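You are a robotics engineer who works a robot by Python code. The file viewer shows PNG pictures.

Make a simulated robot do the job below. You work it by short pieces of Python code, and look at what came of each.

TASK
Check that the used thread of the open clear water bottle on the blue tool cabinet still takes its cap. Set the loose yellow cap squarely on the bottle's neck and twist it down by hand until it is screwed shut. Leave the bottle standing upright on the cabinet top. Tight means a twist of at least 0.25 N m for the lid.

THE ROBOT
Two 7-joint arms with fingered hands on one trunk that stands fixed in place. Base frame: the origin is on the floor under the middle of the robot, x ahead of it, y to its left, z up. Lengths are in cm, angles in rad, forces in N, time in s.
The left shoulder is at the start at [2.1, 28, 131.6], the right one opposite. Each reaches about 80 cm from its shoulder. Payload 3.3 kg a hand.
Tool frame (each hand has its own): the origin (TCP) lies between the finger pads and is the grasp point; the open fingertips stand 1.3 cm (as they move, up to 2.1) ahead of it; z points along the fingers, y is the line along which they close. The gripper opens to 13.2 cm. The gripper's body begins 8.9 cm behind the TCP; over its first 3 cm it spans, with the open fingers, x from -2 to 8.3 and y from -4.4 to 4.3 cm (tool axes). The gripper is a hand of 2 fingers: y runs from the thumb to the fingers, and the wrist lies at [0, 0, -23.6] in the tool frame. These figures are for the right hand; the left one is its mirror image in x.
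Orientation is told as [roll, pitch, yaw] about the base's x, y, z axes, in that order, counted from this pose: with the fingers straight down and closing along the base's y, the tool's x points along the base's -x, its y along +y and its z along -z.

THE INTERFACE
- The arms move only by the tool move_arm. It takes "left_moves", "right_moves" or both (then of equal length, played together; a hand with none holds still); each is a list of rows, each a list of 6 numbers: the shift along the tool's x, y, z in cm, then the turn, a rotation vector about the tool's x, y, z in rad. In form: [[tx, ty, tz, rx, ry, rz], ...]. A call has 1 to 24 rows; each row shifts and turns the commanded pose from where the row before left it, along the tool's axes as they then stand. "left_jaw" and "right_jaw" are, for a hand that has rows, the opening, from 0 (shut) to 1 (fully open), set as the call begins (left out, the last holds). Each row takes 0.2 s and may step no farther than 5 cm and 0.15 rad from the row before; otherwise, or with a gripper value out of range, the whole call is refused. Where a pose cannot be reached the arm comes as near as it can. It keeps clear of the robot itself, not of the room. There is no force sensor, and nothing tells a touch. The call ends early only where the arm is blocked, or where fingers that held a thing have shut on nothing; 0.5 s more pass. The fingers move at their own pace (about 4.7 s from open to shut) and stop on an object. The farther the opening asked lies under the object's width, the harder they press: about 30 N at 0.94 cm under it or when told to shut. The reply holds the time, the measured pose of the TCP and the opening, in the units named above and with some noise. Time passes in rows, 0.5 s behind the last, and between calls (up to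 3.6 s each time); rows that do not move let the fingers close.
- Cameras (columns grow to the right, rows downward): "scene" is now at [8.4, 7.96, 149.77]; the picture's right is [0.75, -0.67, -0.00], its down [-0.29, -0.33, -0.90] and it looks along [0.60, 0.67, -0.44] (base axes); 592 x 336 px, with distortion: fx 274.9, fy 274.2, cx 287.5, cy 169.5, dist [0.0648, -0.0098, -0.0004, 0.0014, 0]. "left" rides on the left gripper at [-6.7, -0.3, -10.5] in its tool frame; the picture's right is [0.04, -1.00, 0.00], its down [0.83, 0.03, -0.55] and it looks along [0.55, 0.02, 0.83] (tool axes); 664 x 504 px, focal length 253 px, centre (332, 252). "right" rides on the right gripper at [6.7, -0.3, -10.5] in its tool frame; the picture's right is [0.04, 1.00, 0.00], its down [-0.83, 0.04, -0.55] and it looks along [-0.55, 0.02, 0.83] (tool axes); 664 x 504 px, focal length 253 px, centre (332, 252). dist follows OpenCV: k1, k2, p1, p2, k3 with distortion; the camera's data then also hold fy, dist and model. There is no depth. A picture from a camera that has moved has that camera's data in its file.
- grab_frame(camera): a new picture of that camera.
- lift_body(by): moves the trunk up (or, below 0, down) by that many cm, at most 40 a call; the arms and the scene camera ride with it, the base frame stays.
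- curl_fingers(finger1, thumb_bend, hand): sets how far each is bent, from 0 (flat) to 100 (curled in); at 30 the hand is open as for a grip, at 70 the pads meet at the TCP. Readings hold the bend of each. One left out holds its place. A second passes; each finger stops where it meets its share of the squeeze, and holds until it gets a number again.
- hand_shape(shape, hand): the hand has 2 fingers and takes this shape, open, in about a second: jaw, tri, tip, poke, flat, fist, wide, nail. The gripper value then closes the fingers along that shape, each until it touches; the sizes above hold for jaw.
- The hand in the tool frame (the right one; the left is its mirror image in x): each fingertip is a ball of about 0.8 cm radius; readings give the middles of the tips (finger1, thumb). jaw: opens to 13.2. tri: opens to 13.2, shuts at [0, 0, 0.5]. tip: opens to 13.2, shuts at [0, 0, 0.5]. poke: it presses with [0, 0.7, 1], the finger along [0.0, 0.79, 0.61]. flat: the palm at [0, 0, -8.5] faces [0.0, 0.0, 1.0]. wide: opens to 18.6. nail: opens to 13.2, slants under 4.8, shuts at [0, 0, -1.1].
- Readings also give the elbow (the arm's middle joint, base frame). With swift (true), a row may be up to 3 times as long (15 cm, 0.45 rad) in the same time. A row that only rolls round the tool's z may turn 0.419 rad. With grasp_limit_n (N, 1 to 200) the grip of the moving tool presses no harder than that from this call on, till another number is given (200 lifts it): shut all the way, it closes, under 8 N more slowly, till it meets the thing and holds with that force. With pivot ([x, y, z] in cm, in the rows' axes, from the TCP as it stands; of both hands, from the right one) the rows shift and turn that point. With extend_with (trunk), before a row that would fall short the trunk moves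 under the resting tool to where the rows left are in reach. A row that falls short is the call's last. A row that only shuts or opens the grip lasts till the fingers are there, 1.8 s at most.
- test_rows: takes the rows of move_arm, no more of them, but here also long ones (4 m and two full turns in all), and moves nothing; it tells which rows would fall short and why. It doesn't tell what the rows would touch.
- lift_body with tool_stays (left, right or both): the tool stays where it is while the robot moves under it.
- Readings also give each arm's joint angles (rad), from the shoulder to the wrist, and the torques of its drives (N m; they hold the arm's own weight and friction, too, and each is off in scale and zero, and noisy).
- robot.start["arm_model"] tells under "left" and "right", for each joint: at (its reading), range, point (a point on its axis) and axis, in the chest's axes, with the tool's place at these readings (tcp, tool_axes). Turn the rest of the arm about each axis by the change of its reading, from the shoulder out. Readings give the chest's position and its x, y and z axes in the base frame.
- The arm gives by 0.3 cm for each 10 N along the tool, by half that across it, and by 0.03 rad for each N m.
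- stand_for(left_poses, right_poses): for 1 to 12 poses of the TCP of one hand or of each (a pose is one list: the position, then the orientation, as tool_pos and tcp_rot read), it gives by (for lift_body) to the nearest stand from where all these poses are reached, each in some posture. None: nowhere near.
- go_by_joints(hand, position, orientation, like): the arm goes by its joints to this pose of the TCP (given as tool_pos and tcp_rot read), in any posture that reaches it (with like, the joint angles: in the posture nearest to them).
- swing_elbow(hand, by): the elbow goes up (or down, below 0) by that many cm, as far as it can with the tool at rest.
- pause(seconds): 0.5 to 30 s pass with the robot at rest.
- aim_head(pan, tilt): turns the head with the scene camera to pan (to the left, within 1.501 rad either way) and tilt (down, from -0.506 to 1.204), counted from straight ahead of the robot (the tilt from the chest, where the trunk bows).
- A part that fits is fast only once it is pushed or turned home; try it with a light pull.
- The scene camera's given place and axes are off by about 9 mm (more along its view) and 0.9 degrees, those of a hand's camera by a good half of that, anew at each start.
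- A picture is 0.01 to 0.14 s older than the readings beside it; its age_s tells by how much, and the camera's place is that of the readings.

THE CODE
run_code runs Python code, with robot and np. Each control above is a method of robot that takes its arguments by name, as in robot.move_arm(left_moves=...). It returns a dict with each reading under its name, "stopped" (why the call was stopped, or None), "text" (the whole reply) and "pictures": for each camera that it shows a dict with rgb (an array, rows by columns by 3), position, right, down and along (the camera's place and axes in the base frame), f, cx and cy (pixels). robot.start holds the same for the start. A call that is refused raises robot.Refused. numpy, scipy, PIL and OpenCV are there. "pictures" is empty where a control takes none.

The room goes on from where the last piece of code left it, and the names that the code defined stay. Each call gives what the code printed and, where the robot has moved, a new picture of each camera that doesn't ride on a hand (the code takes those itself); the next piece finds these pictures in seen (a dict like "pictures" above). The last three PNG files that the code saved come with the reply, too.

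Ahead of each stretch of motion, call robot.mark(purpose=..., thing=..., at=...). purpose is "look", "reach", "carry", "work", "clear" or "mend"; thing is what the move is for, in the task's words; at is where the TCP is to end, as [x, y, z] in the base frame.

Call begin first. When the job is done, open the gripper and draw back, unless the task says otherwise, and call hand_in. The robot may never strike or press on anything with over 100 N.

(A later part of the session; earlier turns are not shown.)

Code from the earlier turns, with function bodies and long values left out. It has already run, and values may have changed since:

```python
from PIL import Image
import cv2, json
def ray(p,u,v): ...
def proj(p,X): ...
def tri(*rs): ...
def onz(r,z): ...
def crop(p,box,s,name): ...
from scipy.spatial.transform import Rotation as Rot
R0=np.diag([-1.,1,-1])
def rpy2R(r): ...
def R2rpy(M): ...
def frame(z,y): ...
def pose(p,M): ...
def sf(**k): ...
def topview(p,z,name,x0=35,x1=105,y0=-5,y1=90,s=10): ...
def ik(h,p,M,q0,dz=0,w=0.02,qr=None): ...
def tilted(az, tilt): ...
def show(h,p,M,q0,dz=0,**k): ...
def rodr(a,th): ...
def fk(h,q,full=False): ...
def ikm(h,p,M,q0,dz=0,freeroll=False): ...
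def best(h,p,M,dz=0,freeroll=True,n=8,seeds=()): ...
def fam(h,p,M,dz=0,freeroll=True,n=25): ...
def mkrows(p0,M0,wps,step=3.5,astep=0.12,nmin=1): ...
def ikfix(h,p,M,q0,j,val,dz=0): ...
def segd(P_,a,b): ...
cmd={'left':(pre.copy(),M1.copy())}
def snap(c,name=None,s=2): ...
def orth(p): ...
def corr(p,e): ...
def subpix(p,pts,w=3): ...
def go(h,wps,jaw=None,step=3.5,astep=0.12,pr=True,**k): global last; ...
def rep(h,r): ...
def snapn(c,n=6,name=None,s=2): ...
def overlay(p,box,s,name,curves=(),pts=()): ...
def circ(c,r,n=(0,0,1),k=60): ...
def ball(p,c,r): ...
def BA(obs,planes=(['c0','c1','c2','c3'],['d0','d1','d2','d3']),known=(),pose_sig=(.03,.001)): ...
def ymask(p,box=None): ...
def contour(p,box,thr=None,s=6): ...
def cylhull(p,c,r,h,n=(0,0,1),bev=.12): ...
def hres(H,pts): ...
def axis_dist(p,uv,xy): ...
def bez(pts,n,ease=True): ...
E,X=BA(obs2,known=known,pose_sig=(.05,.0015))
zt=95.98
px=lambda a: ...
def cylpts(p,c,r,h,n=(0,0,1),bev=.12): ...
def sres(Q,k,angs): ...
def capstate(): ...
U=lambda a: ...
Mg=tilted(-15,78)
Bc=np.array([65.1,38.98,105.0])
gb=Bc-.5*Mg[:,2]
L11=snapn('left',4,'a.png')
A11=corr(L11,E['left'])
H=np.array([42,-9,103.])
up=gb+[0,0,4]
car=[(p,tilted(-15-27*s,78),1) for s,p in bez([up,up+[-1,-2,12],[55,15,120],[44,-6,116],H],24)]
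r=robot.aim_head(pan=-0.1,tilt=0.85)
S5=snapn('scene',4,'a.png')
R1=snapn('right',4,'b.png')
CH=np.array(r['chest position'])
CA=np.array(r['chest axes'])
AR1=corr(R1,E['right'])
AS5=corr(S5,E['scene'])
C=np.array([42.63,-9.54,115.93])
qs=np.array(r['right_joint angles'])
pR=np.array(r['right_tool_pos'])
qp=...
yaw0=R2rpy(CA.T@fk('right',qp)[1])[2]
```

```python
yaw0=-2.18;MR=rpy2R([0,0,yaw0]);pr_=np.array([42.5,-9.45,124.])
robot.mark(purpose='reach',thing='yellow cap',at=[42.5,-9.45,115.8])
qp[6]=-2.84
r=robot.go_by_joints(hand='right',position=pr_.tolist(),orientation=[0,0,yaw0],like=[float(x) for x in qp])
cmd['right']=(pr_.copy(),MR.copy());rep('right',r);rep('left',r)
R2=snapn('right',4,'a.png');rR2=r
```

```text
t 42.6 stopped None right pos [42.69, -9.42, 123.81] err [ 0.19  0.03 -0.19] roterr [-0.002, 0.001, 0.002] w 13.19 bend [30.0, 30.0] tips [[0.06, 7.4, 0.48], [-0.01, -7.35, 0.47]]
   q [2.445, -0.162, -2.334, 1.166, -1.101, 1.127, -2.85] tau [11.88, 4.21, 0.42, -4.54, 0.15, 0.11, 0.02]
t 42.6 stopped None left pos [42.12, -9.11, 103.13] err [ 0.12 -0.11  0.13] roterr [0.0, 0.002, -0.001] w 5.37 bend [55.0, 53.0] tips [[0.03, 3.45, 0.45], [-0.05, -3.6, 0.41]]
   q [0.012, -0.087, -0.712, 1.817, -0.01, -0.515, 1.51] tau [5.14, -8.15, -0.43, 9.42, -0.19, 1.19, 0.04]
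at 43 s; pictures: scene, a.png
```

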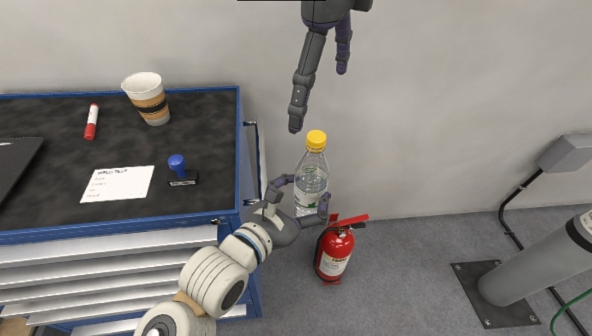

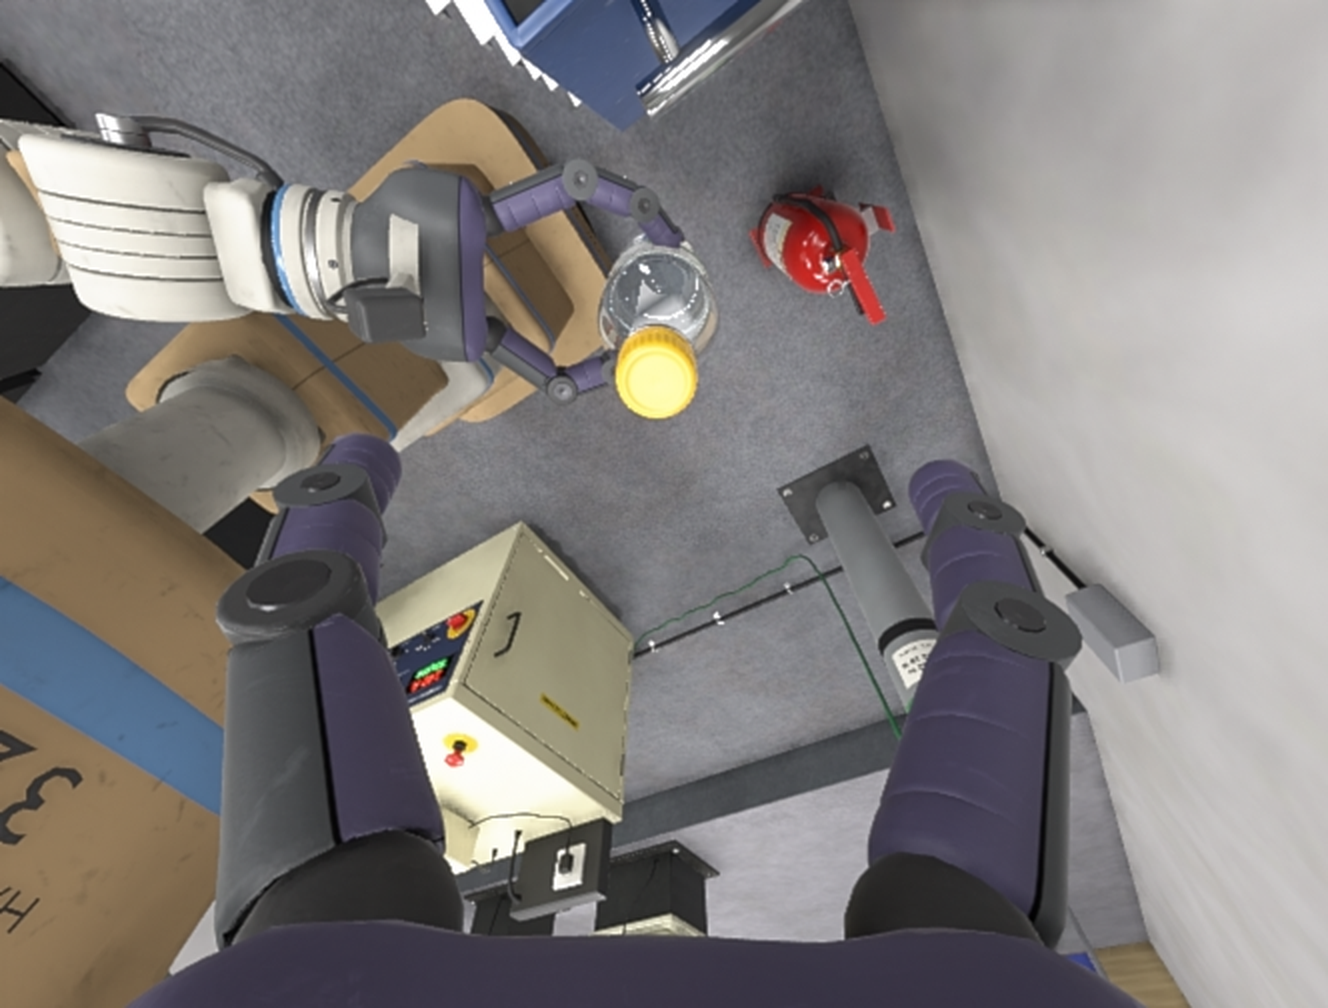

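```python
Tp=np.array(r['right_tool_pos']);Tm=rpy2R(r['right_tcp_rot'])
print('cam in tool',Tm.T@(R2['position']-Tp))
AR2=corr(R2,E['right'])
tips=[Tp+Tm@np.array(t) for t in ([0,7.4,.47],[0,-7.47,.47])]
overlay(R2,(140,200,530,290),4,'a.png',[ball(R2,t,.8) for t in tips]+[ball(AR2,t,.8) for t in tips])
overlay(AR2,(285,110,375,220),9,'b.png',[proj(AR2,circ(C,1.41)),proj(AR2,circ(C-[0,0,1.4],1.53))])
print(tri(ray(AR1,250.7,251.3),ray(AR2,327.6,190.2)),tri(ray(R1,250.7,251.3),ray(R2,327.6,190.2)),tri(ray(AS5,316,136),ray(AR2,327.6,190.2)))
print(onz(ray(AR2,327.6,190.2),116),onz(ray(R2,327.6,190.2),116))
```

```text
cam in tool [  6.59  -0.19 -10.62]
(array([ 42.61,  -9.63, 115.17]), [0.26, 0.26]) (array([ 42.26,  -9.68, 115.34]), [0.13, 0.13]) (array([ 42.68,  -9.56, 115.64]), [0.19, 0.19])
[ 42.75  -9.66 116.  ] [ 42.41  -9.35 116.  ]
at 43 s; pictures: a.png, b.png
```

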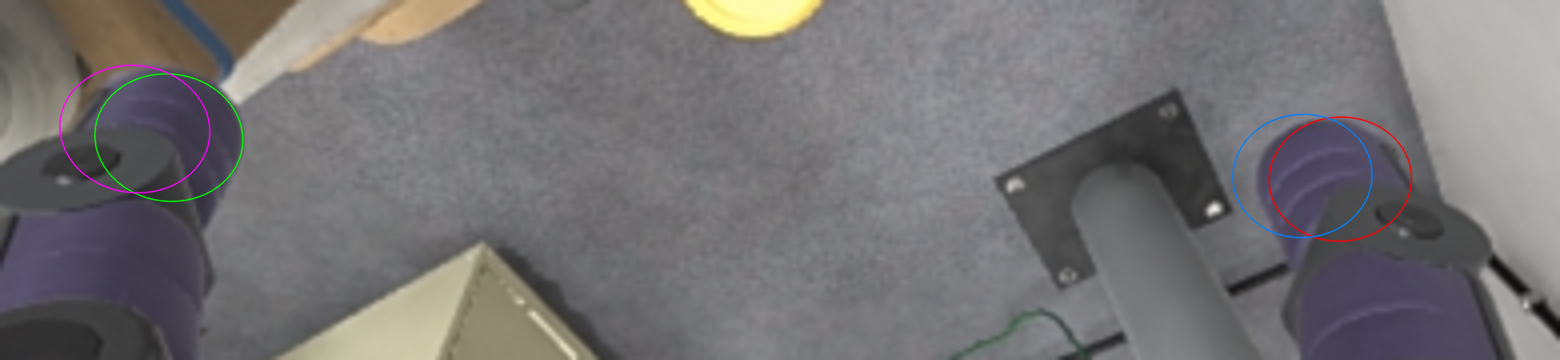

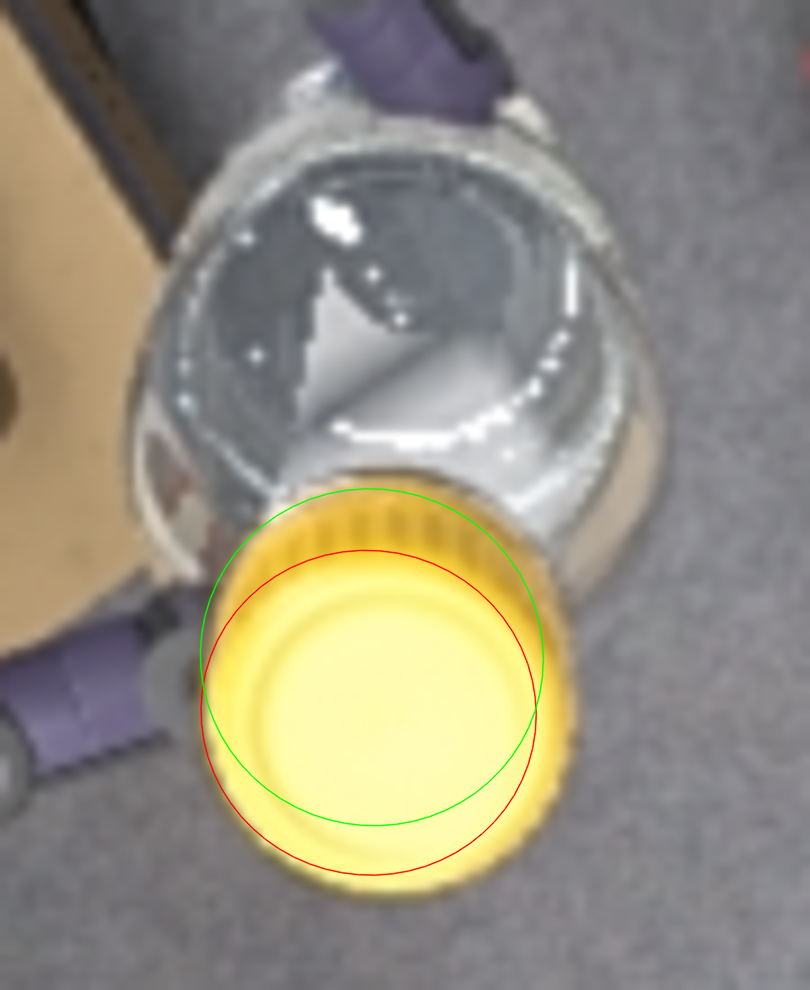

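```python
r=go('right',[(p,MR,1) for s,p in bez([pr_,[42.38,-9.42,118.2]],12)],jaw=5.0/13.2)
R3=snapn('right',4);rR3=r
Tp=np.array(r['right_tool_pos']);Tm=rpy2R(r['right_tcp_rot'])
print('cam in tool',Tm.T@(R3['position']-Tp))
C=np.array([42.43,-9.38,116])
overlay(R3,(230,150,430,290),6,'a.png',[proj(R3,circ(C,1.41)),proj(R3,circ(C-[0,0,1.4],1.53))]+[ball(R3,Tp+Tm@np.array(t),.8) for t in r['right_fingertips']])
S6=snapn('scene',4);crop(S6,(260,90,370,230),7,'b.png')
```

```text
t 46.1 stopped None right pos [42.38, -9.46, 118.22] err [ 0.   -0.04  0.02] roterr [-0.002, 0.001, 0.003] w 5.0 bend [55.0, 55.0] tips [[0.01, 3.29, 0.48], [0.03, -3.32, 0.55]]
   q [2.335, -0.079, -2.222, 1.328, -1.066, 0.897, -2.724] tau [11.91, 3.68, 1.73, -3.9, 0.02, 0.06, 0.05]
cam in tool [  6.53  -0.21 -10.61]
at 46 s; pictures: scene, a.png, b.png
```

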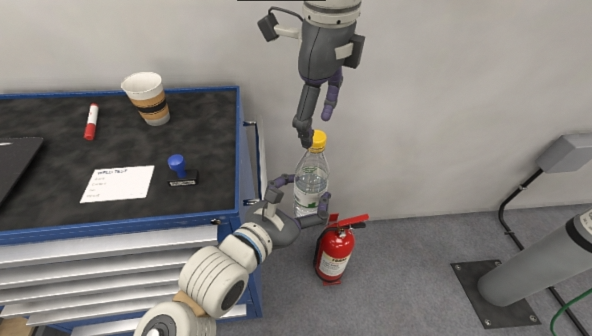

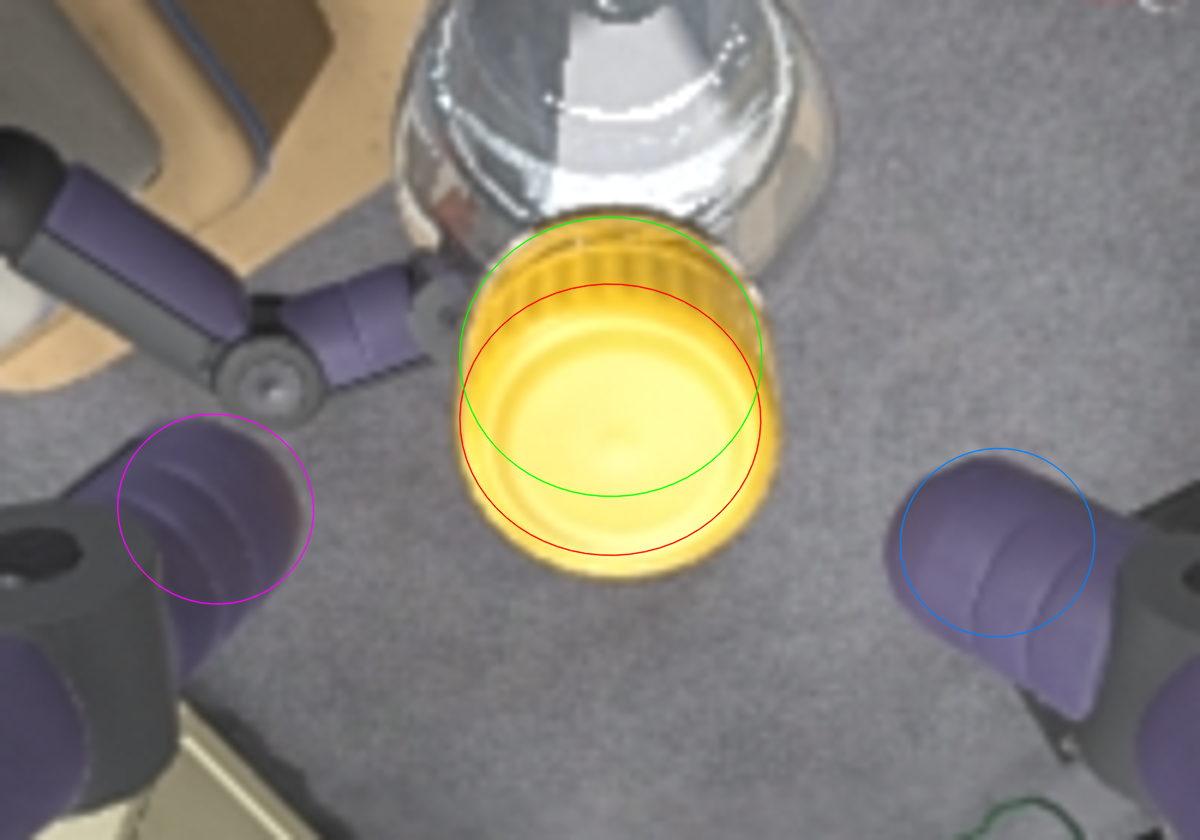

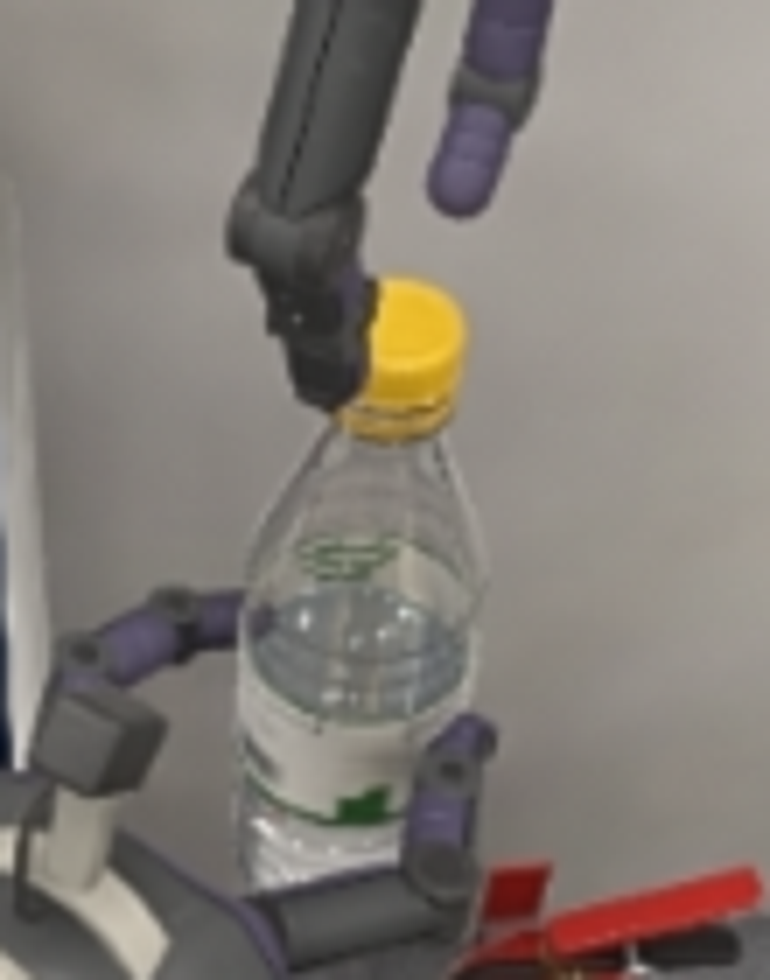

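```python
gc=np.array([42.48,-9.58,115.9])
r=go('right',[(gc+[0,0,.6],MR,2),(gc,MR,2)],jaw=4.4/13.2)
R4=snapn('right',4);S7=snapn('scene',4)
crop(R4,(230,170,430,310),5,'a.png');crop(S7,(280,100,355,175),10,'b.png')
print(robot.test_rows(right_moves=[[0,0,.01,0,0,.235]]*24)['text'])
```

```text
t 47.2 stopped None right pos [42.4, -9.46, 115.89] err [-0.08  0.12 -0.01] roterr [-0.003, 0.002, 0.003] w 4.34 bend [57.0, 57.0] tips [[0.01, 3.05, 0.48], [-0.11, -3.02, 0.47]]
   q [2.286, -0.058, -2.213, 1.368, -1.044, 0.827, -2.693] tau [11.71, 3.49, 2.02, -3.92, 0.09, -0.01, 0.06]
every row is in reach
right fingertips at the last pose, as now bent (base frame): [[45.5, -9.4, 115.2], [39.5, -9.7, 115.2]]
at 47 s; pictures: scene, a.png, b.png
```

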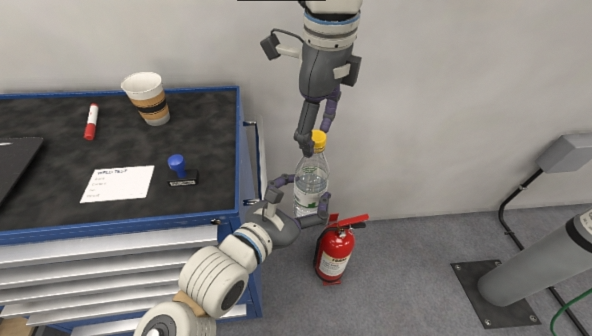

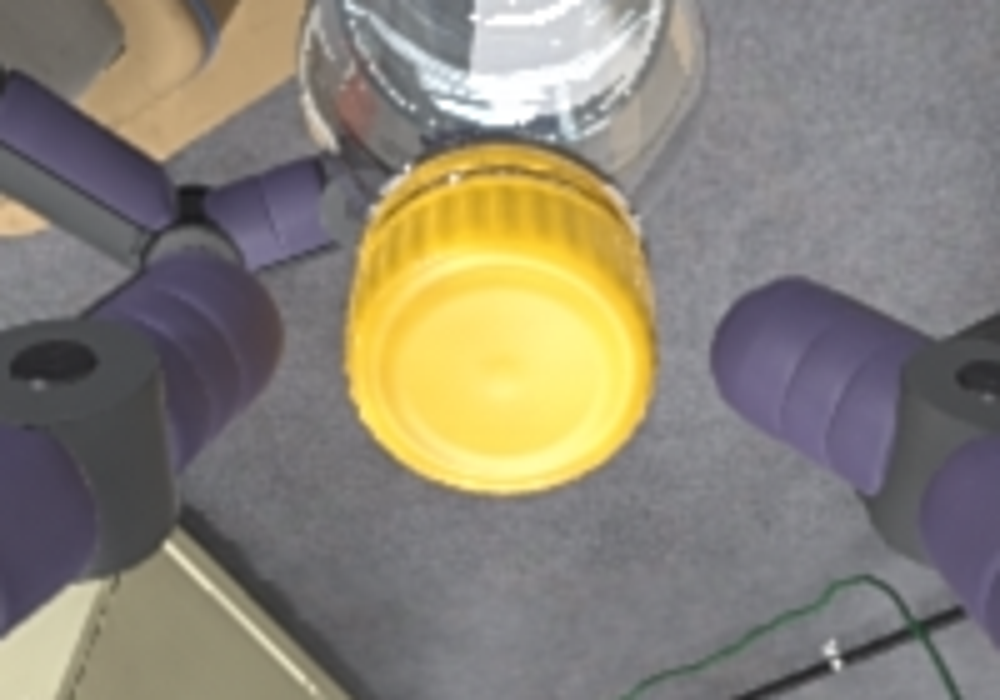

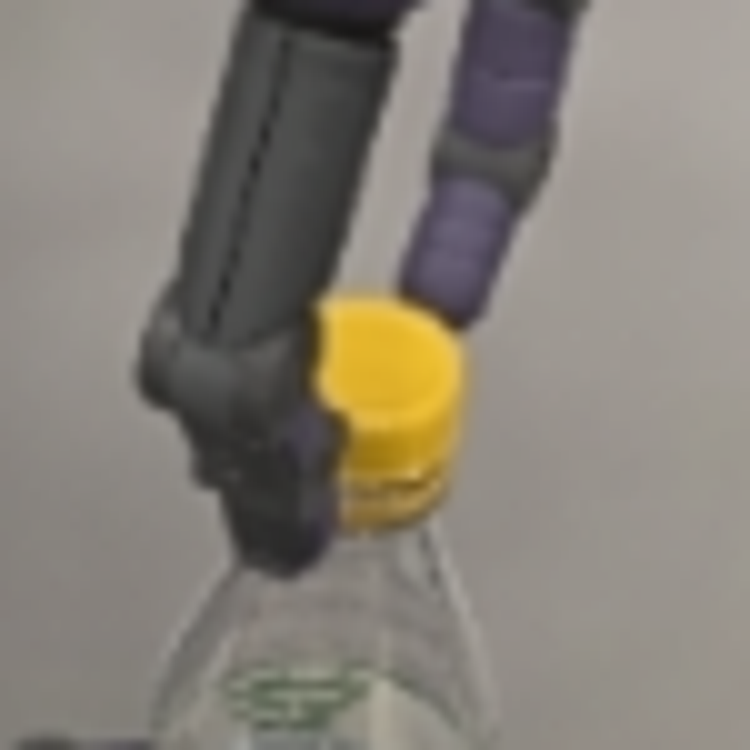

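```python
r=go('right',[(gc,MR,5)],jaw=0,grasp_limit_n=20);rep('left',r)
R5=snapn('right',3);L14=snapn('left',3)
robot.mark(purpose='work',thing='yellow cap',at=[42.48,-9.58,115.65])
turn=0.
def twist(d,n,dz=None,**k):
    global turn
    p,M=cmd['right'];dz=-0.045*d if dz is None else dz
    wps=[(p+[0,0,dz*(i+1)/n],M@Rot.from_rotvec([0,0,d*(i+1)/n]).as_matrix(),1) for i in range(n)]
    r=go('right',wps,**k);rep('left',r);turn+=d;print('turn',np.degrees(turn));return r
def look():
    a=snapn('right',3);b=snapn('left',3);c=snapn('scene',3)
    f=lambda p,bx,s:cv2.resize(p['rgb'][bx[1]:bx[3],bx[0]:bx[2]],None,fx=s,fy=s,interpolation=cv2.INTER_CUBIC)
    Image.fromarray(np.hstack([f(a,(260,160,400,300),5),f(b,(240,160,420,335),4),f(c,(290,110,345,180),10)])).save('a.png');return a,b,c
r=twist(2.1,10)
R6,L15,S8=look()
```

```text
t 49.2 stopped None right pos [42.43, -9.47, 115.89] err [-0.05  0.11 -0.01] roterr [-0.002, 0.001, 0.002] w 2.63 bend [63.0, 62.0] tips [[-0.05, 2.1, 0.48], [0.04, -2.1, 0.39]]
   q [2.286, -0.058, -2.213, 1.368, -1.044, 0.826, -2.693] tau [12.63, 3.2, 1.85, -4.38, 0.12, 0.07, -0.05]
t 49.2 stopped None left pos [42.12, -9.13, 103.16] err [ 0.12 -0.13  0.16] roterr [-0.002, 0.001, -0.006] w 5.37 bend [55.0, 53.0] tips [[0.03, 3.45, 0.45], [-0.05, -3.6, 0.41]]
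   q [0.01, -0.087, -0.712, 1.817, -0.009, -0.515, 1.51] tau [4.6, -7.26, -0.4, 8.96, -0.23, 0.98, 0.04]
t 51.8 stopped None right pos [42.6, -9.65, 115.8] err [ 0.12 -0.07 -0.01] roterr [0.004, 0.002, -0.001] w 2.61 bend [63.0, 62.0] tips [[-0.05, 2.1, 0.48], [0.04, -2.1, 0.39]]
   q [2.187, -0.026, -2.039, 1.292, -1.286, 0.717, -0.728] tau [13.46, 3.0, 2.67, -3.55, -0.09, 0.04, 0.04]
t 51.8 stopped None left pos [42.02, -9.01, 103.11] err [ 0.02 -0.01  0.11] roterr [0.001, -0.0, -0.008] w 5.37 bend [55.0, 53.0] tips [[0.03, 3.45, 0.45], [-0.05, -3.6, 0.41]]
   q [0.012, -0.086, -0.712, 1.819, -0.01, -0.518, 1.508] tau [4.2, -6.74, -0.09, 8.55, 0.2, 0.84, 0.12]
turn 120.32113697747289
at 52 s; pictures: scene, a.png
```

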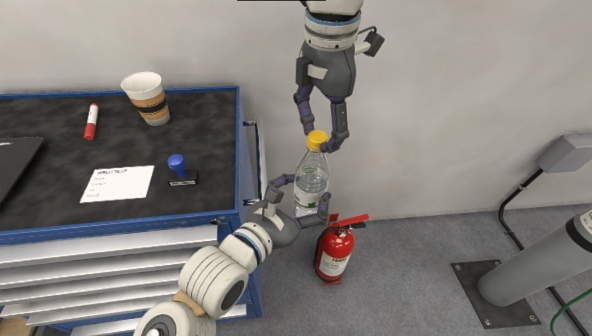

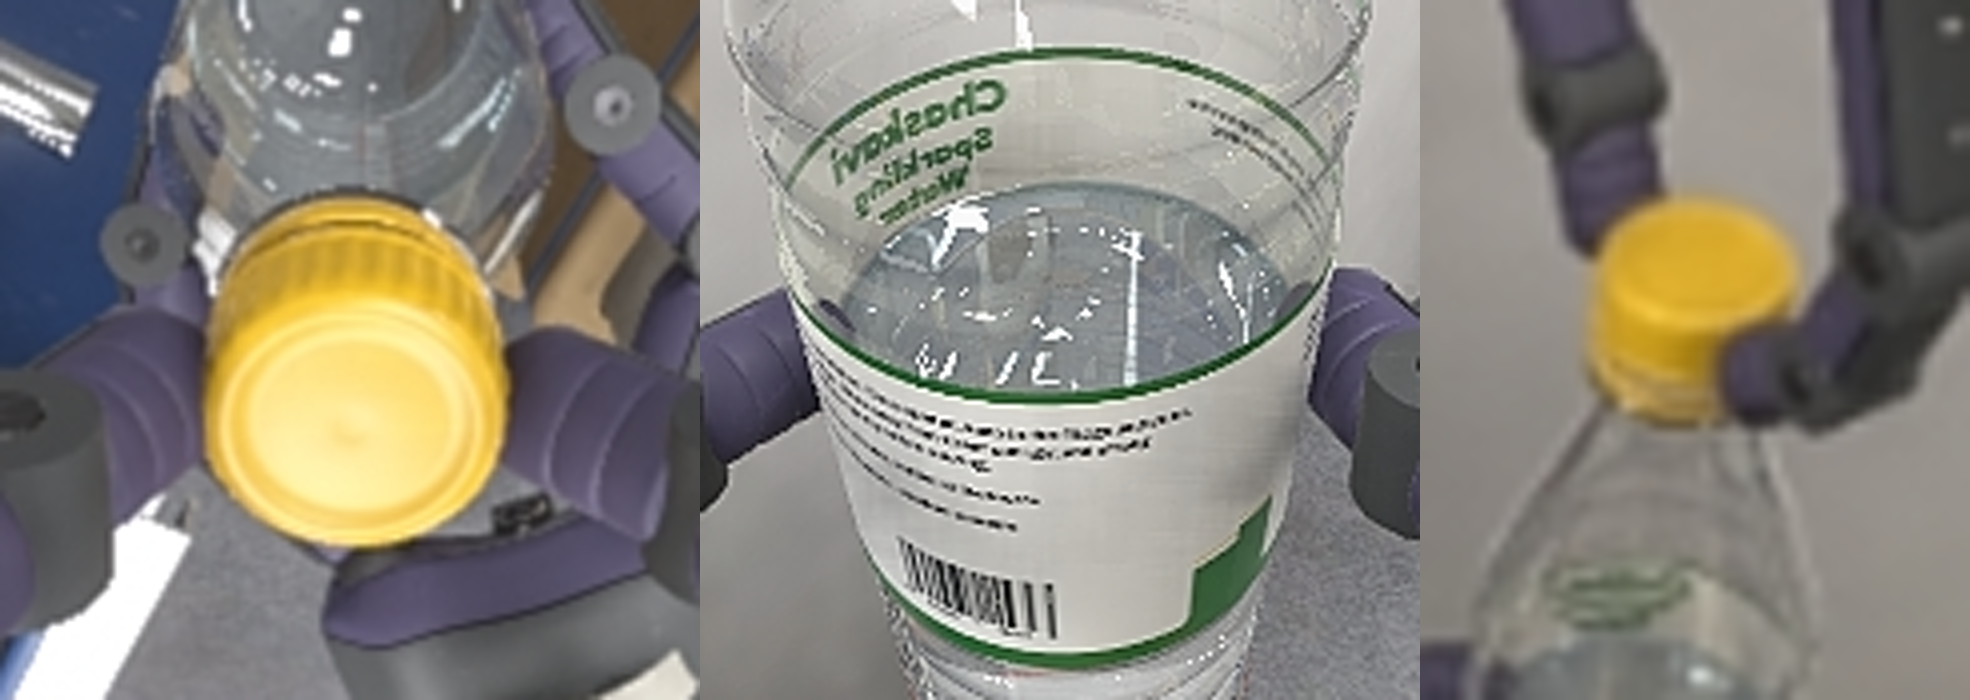

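```python
for d,n in ((1.9,9),(.6,3),(.5,3),(.5,3)):
    if last['right_joint angles'][6]+d>2.97: break
    r=twist(d,n,dz=-.055*d)
    if abs(r['right_joint torques'][6])>.2 or r['stopped']: break
print([l for l in r['text'].split('\n') if 'allow' in l])
R7,L16,S9=look()
```

```text
t 54.2 stopped None right pos [42.5, -9.53, 115.57] err [ 0.02  0.05 -0.13] roterr [0.004, 0.004, -0.001] w 2.59 bend [63.0, 62.0] tips [[-0.05, 2.1, 0.48], [0.04, -2.1, 0.39]]
   q [2.183, -0.026, -2.039, 1.293, -1.283, 0.714, 1.176] tau [13.26, 3.49, 2.5, -3.56, 0.03, 0.09, -0.01]
t 54.2 stopped None left pos [42.04, -8.99, 103.1] err [0.04 0.01 0.1 ] roterr [0.001, 0.001, -0.003] w 5.37 bend [55.0, 53.0] tips [[0.03, 3.45, 0.45], [-0.05, -3.6, 0.41]]
   q [0.012, -0.086, -0.712, 1.817, -0.01, -0.515, 1.51] tau [4.04, -6.44, -0.26, 8.44, 0.0, 0.79, 0.07]
turn 229.1831180523293
t 55.2 stopped None right pos [42.48, -9.34, 115.64] err [ 0.    0.24 -0.03] roterr [0.001, 0.002, 0.011] w 2.59 bend [62.0, 62.0] tips [[-0.05, 2.1, 0.48], [0.04, -2.1, 0.39]]
   q [2.206, -0.031, -2.077, 1.316, -1.229, 0.738, 1.798] tau [12.86, 3.66, 2.38, -3.78, -0.24, 0.11, 0.4]
t 55.2 stopped None left pos [41.97, -9.05, 103.12] err [-0.03 -0.05  0.12] roterr [-0.001, -0.0, -0.015] w 5.33 bend [54.0, 53.0] tips [[0.03, 3.51, 0.52], [-0.07, -3.54, 0.44]]
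   q [0.017, -0.079, -0.707, 1.817, -0.03, -0.515, 1.525] tau [4.75, -6.01, 0.46, 8.2, 0.42, 0.72, 0.21]
turn 263.56058576017864
["right joints allow a turn about the tool's z of: [1.222, -5.236]"]
at 55 s; pictures: scene, a.png
```

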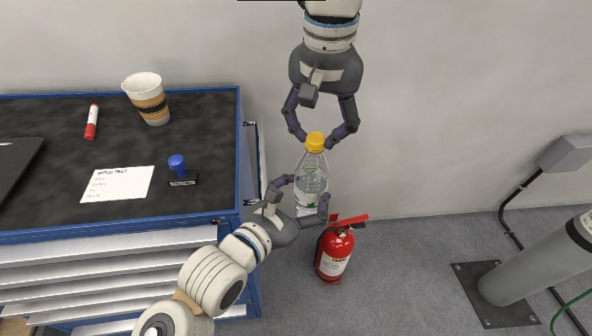

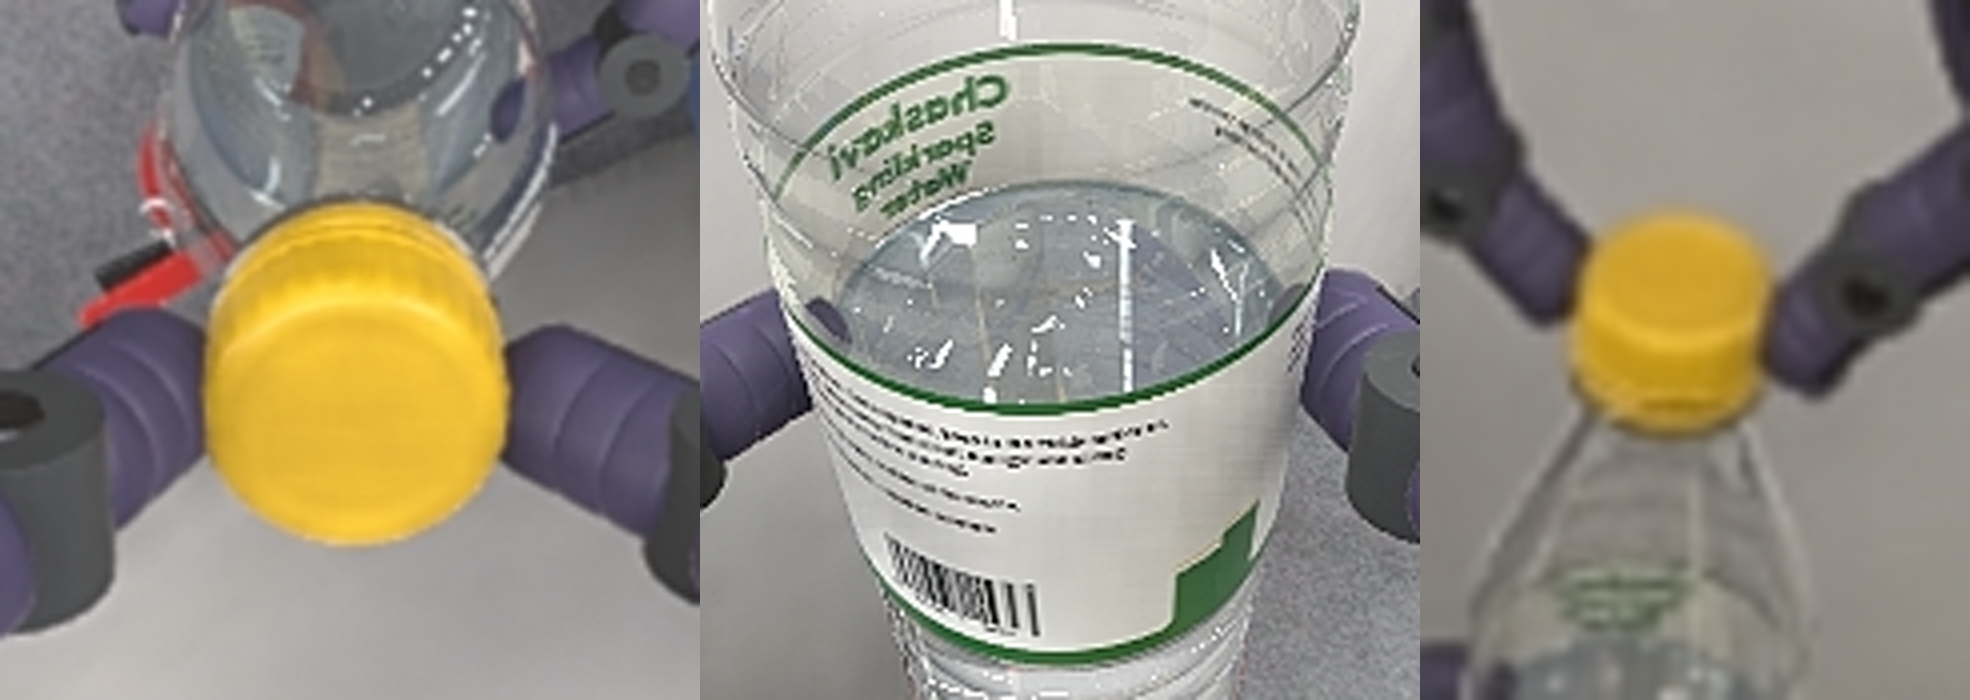

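```python
r=twist(.12,2,dz=-.02)
R8,L17,S10=look()
```

```text
t 55.8 stopped None right pos [42.51, -9.39, 115.6] err [ 0.03  0.19 -0.05] roterr [0.005, 0.006, 0.012] w 2.54 bend [63.0, 63.0] tips [[-0.05, 2.1, 0.48], [-0.07, -1.93, 0.38]]
   q [2.19, -0.024, -2.051, 1.306, -1.262, 0.723, 1.897] tau [12.55, 2.84, 2.69, -3.91, -0.35, 0.26, 0.28]
t 55.8 stopped None left pos [42.0, -9.02, 103.1] err [ 0.   -0.02  0.1 ] roterr [0.002, 0.0, -0.01] w 5.27 bend [54.0, 53.0] tips [[-0.05, 3.42, 0.56], [-0.07, -3.54, 0.44]]
   q [0.016, -0.08, -0.71, 1.817, -0.023, -0.515, 1.518] tau [4.33, -7.44, 0.22, 8.4, 0.55, 0.96, 0.12]
turn 270.4360793017486
at 56 s; pictures: scene, a.png
```

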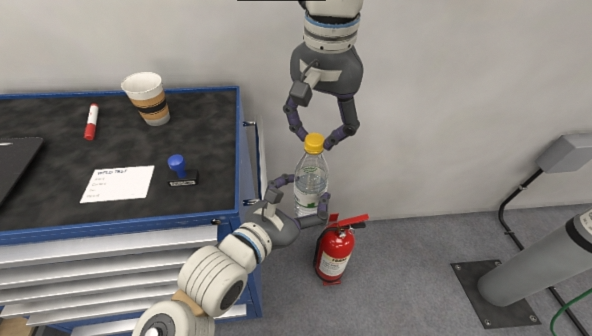

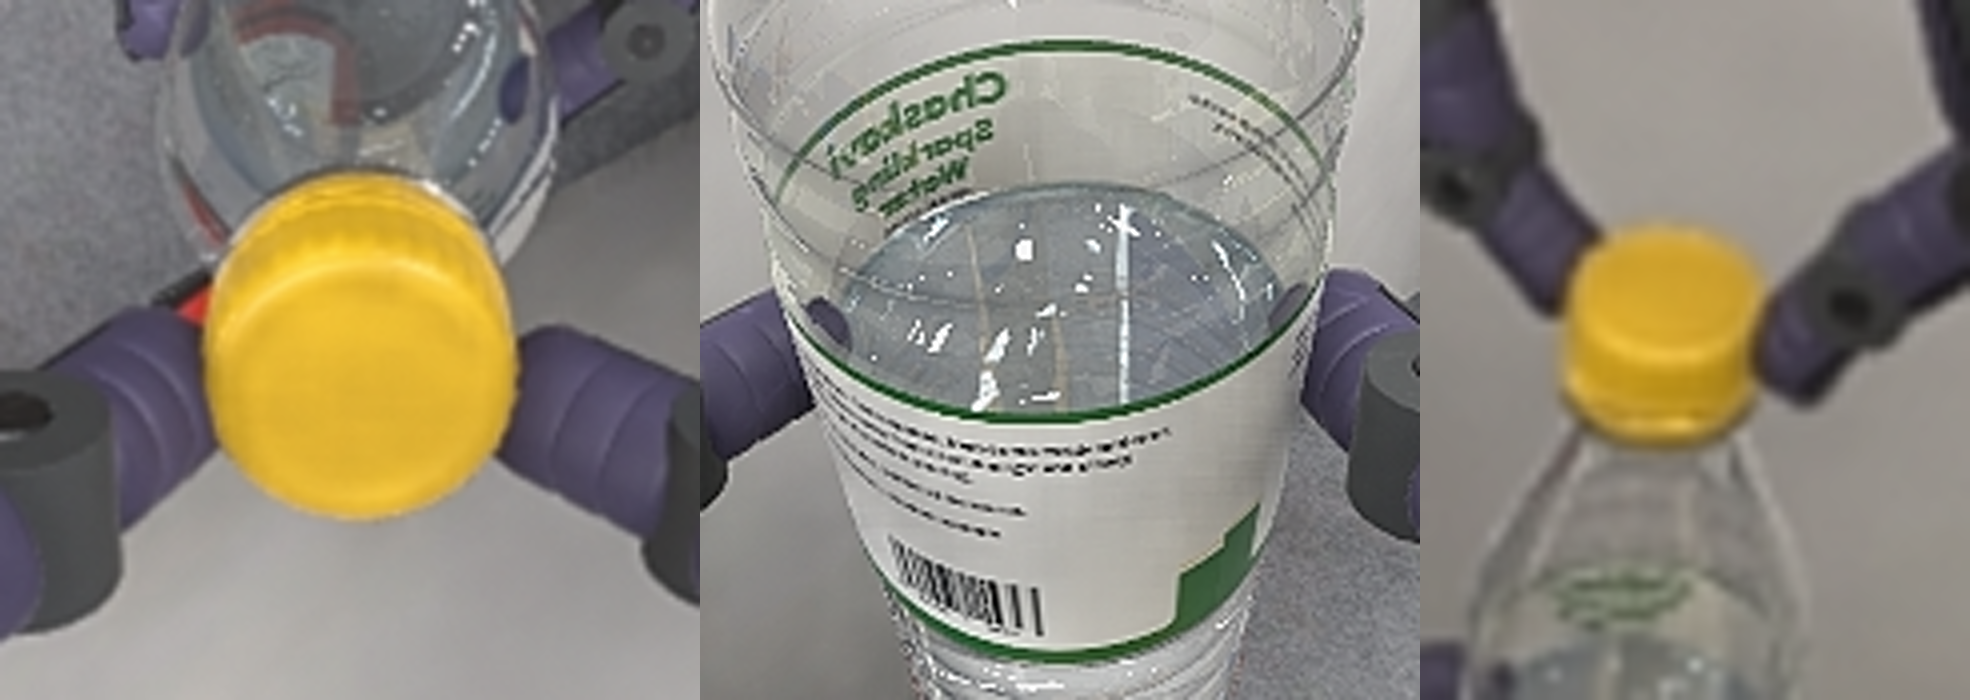

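```python
rows=[[0]*6]*3+[[0,0,0,0,0,.04]]*2
r=robot.move_arm(left_moves=[[0]*6]*5,right_moves=rows,left_jaw=0,right_jaw=0,grasp_limit_n=32);last=r
p,M=cmd['right'];cmd['right']=(p,M@Rot.from_rotvec([0,0,.08]).as_matrix());turn+=.08
rep('right',r);rep('left',r)
R9,L18,S11=look()
```

```text
t 57.2 stopped None right pos [42.53, -9.43, 115.6] err [ 0.05  0.15 -0.05] roterr [0.002, -0.001, 0.011] w 2.51 bend [63.0, 63.0] tips [[-0.05, 2.1, 0.48], [-0.03, -1.77, 0.38]]
   q [2.183, -0.021, -2.032, 1.306, -1.283, 0.703, 1.974] tau [12.89, 3.4, 2.32, -4.21, -0.33, 0.2, 0.38]
t 57.2 stopped None left pos [41.99, -9.04, 103.13] err [-0.01 -0.04  0.13] roterr [0.0, 0.0, -0.014] w 5.24 bend [54.0, 53.0] tips [[0.01, 3.33, 0.57], [0.03, -3.43, 0.38]]
   q [0.016, -0.08, -0.709, 1.817, -0.028, -0.515, 1.522] tau [4.61, -5.79, 0.48, 8.08, 0.47, 0.7, 0.21]
at 57 s; pictures: scene, a.png
```

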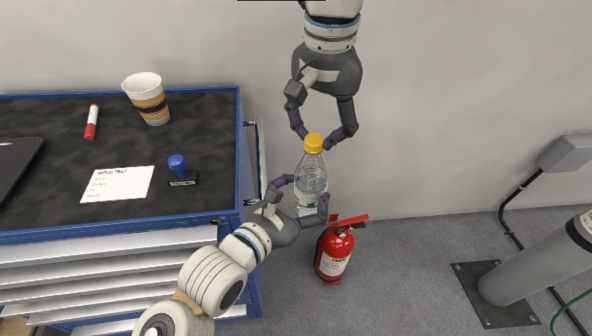

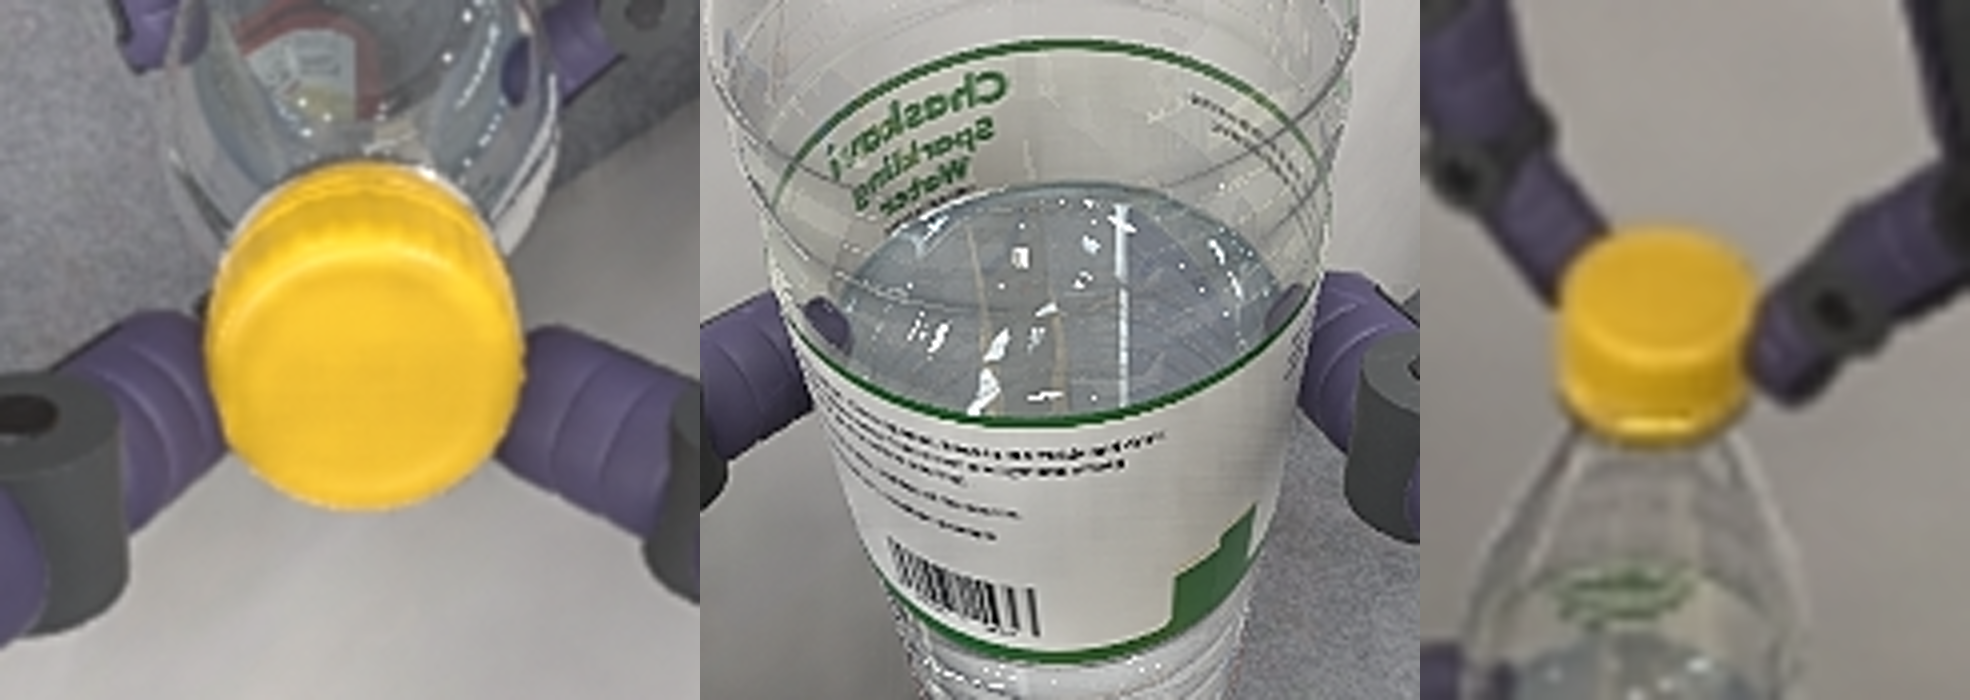

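```python
p,M=cmd['right'];away=np.array([37,-22,126.])
wps=[(p,M,4)]+[(q_,M,1) for s,q_ in bez([p,p+[0,0,7],p+[0,0,10],away],10)]
print(robot.test_rows(right_moves=mkrows(p,M,wps))['text'])
robot.mark(purpose='clear',thing='yellow cap',at=away.tolist())
r=go('right',wps,jaw=7/13.2);rep('left',r)
S12=snapn('scene',8);L19=snapn('left',4,'b.png');R10=snapn('right',4,'c.png')
f=lambda p,bx,s:cv2.resize(p['rgb'][bx[1]:bx[3],bx[0]:bx[2]],None,fx=s,fy=s,interpolation=cv2.INTER_CUBIC)
Image.fromarray(np.hstack([f(S5,(295,120,340,175),14),f(S12,(295,120,340,175),14)])).save('a.png')
```

```text
every row is in reach
right fingertips at the last pose, as now bent (base frame): [[38.4, -20.4, 125.5], [35.9, -23.3, 125.6]]
t 61.9 stopped None right pos [36.92, -22.02, 125.97] err [-0.08 -0.02 -0.03] roterr [0.0, -0.001, -0.0] w 7.02 bend [48.0, 49.0] tips [[0.02, 4.34, 0.49], [0.06, -4.32, 0.41]]
   q [2.595, 0.318, -2.183, 1.66, -1.307, 0.922, 1.855] tau [9.86, -0.04, 2.48, -4.15, 0.02, 0.12, 0.01]
t 61.9 stopped None left pos [42.0, -9.05, 103.06] err [ 0.   -0.05  0.06] roterr [0.003, 0.002, 0.003] w 5.24 bend [54.0, 53.0] tips [[0.01, 3.33, 0.57], [-0.01, -3.5, 0.48]]
   q [0.009, -0.089, -0.714, 1.819, 0.0, -0.518, 1.501] tau [4.87, -7.94, -0.42, 9.46, -0.22, 1.17, 0.05]
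at 62 s; pictures: scene, b.png, c.png, a.png
```

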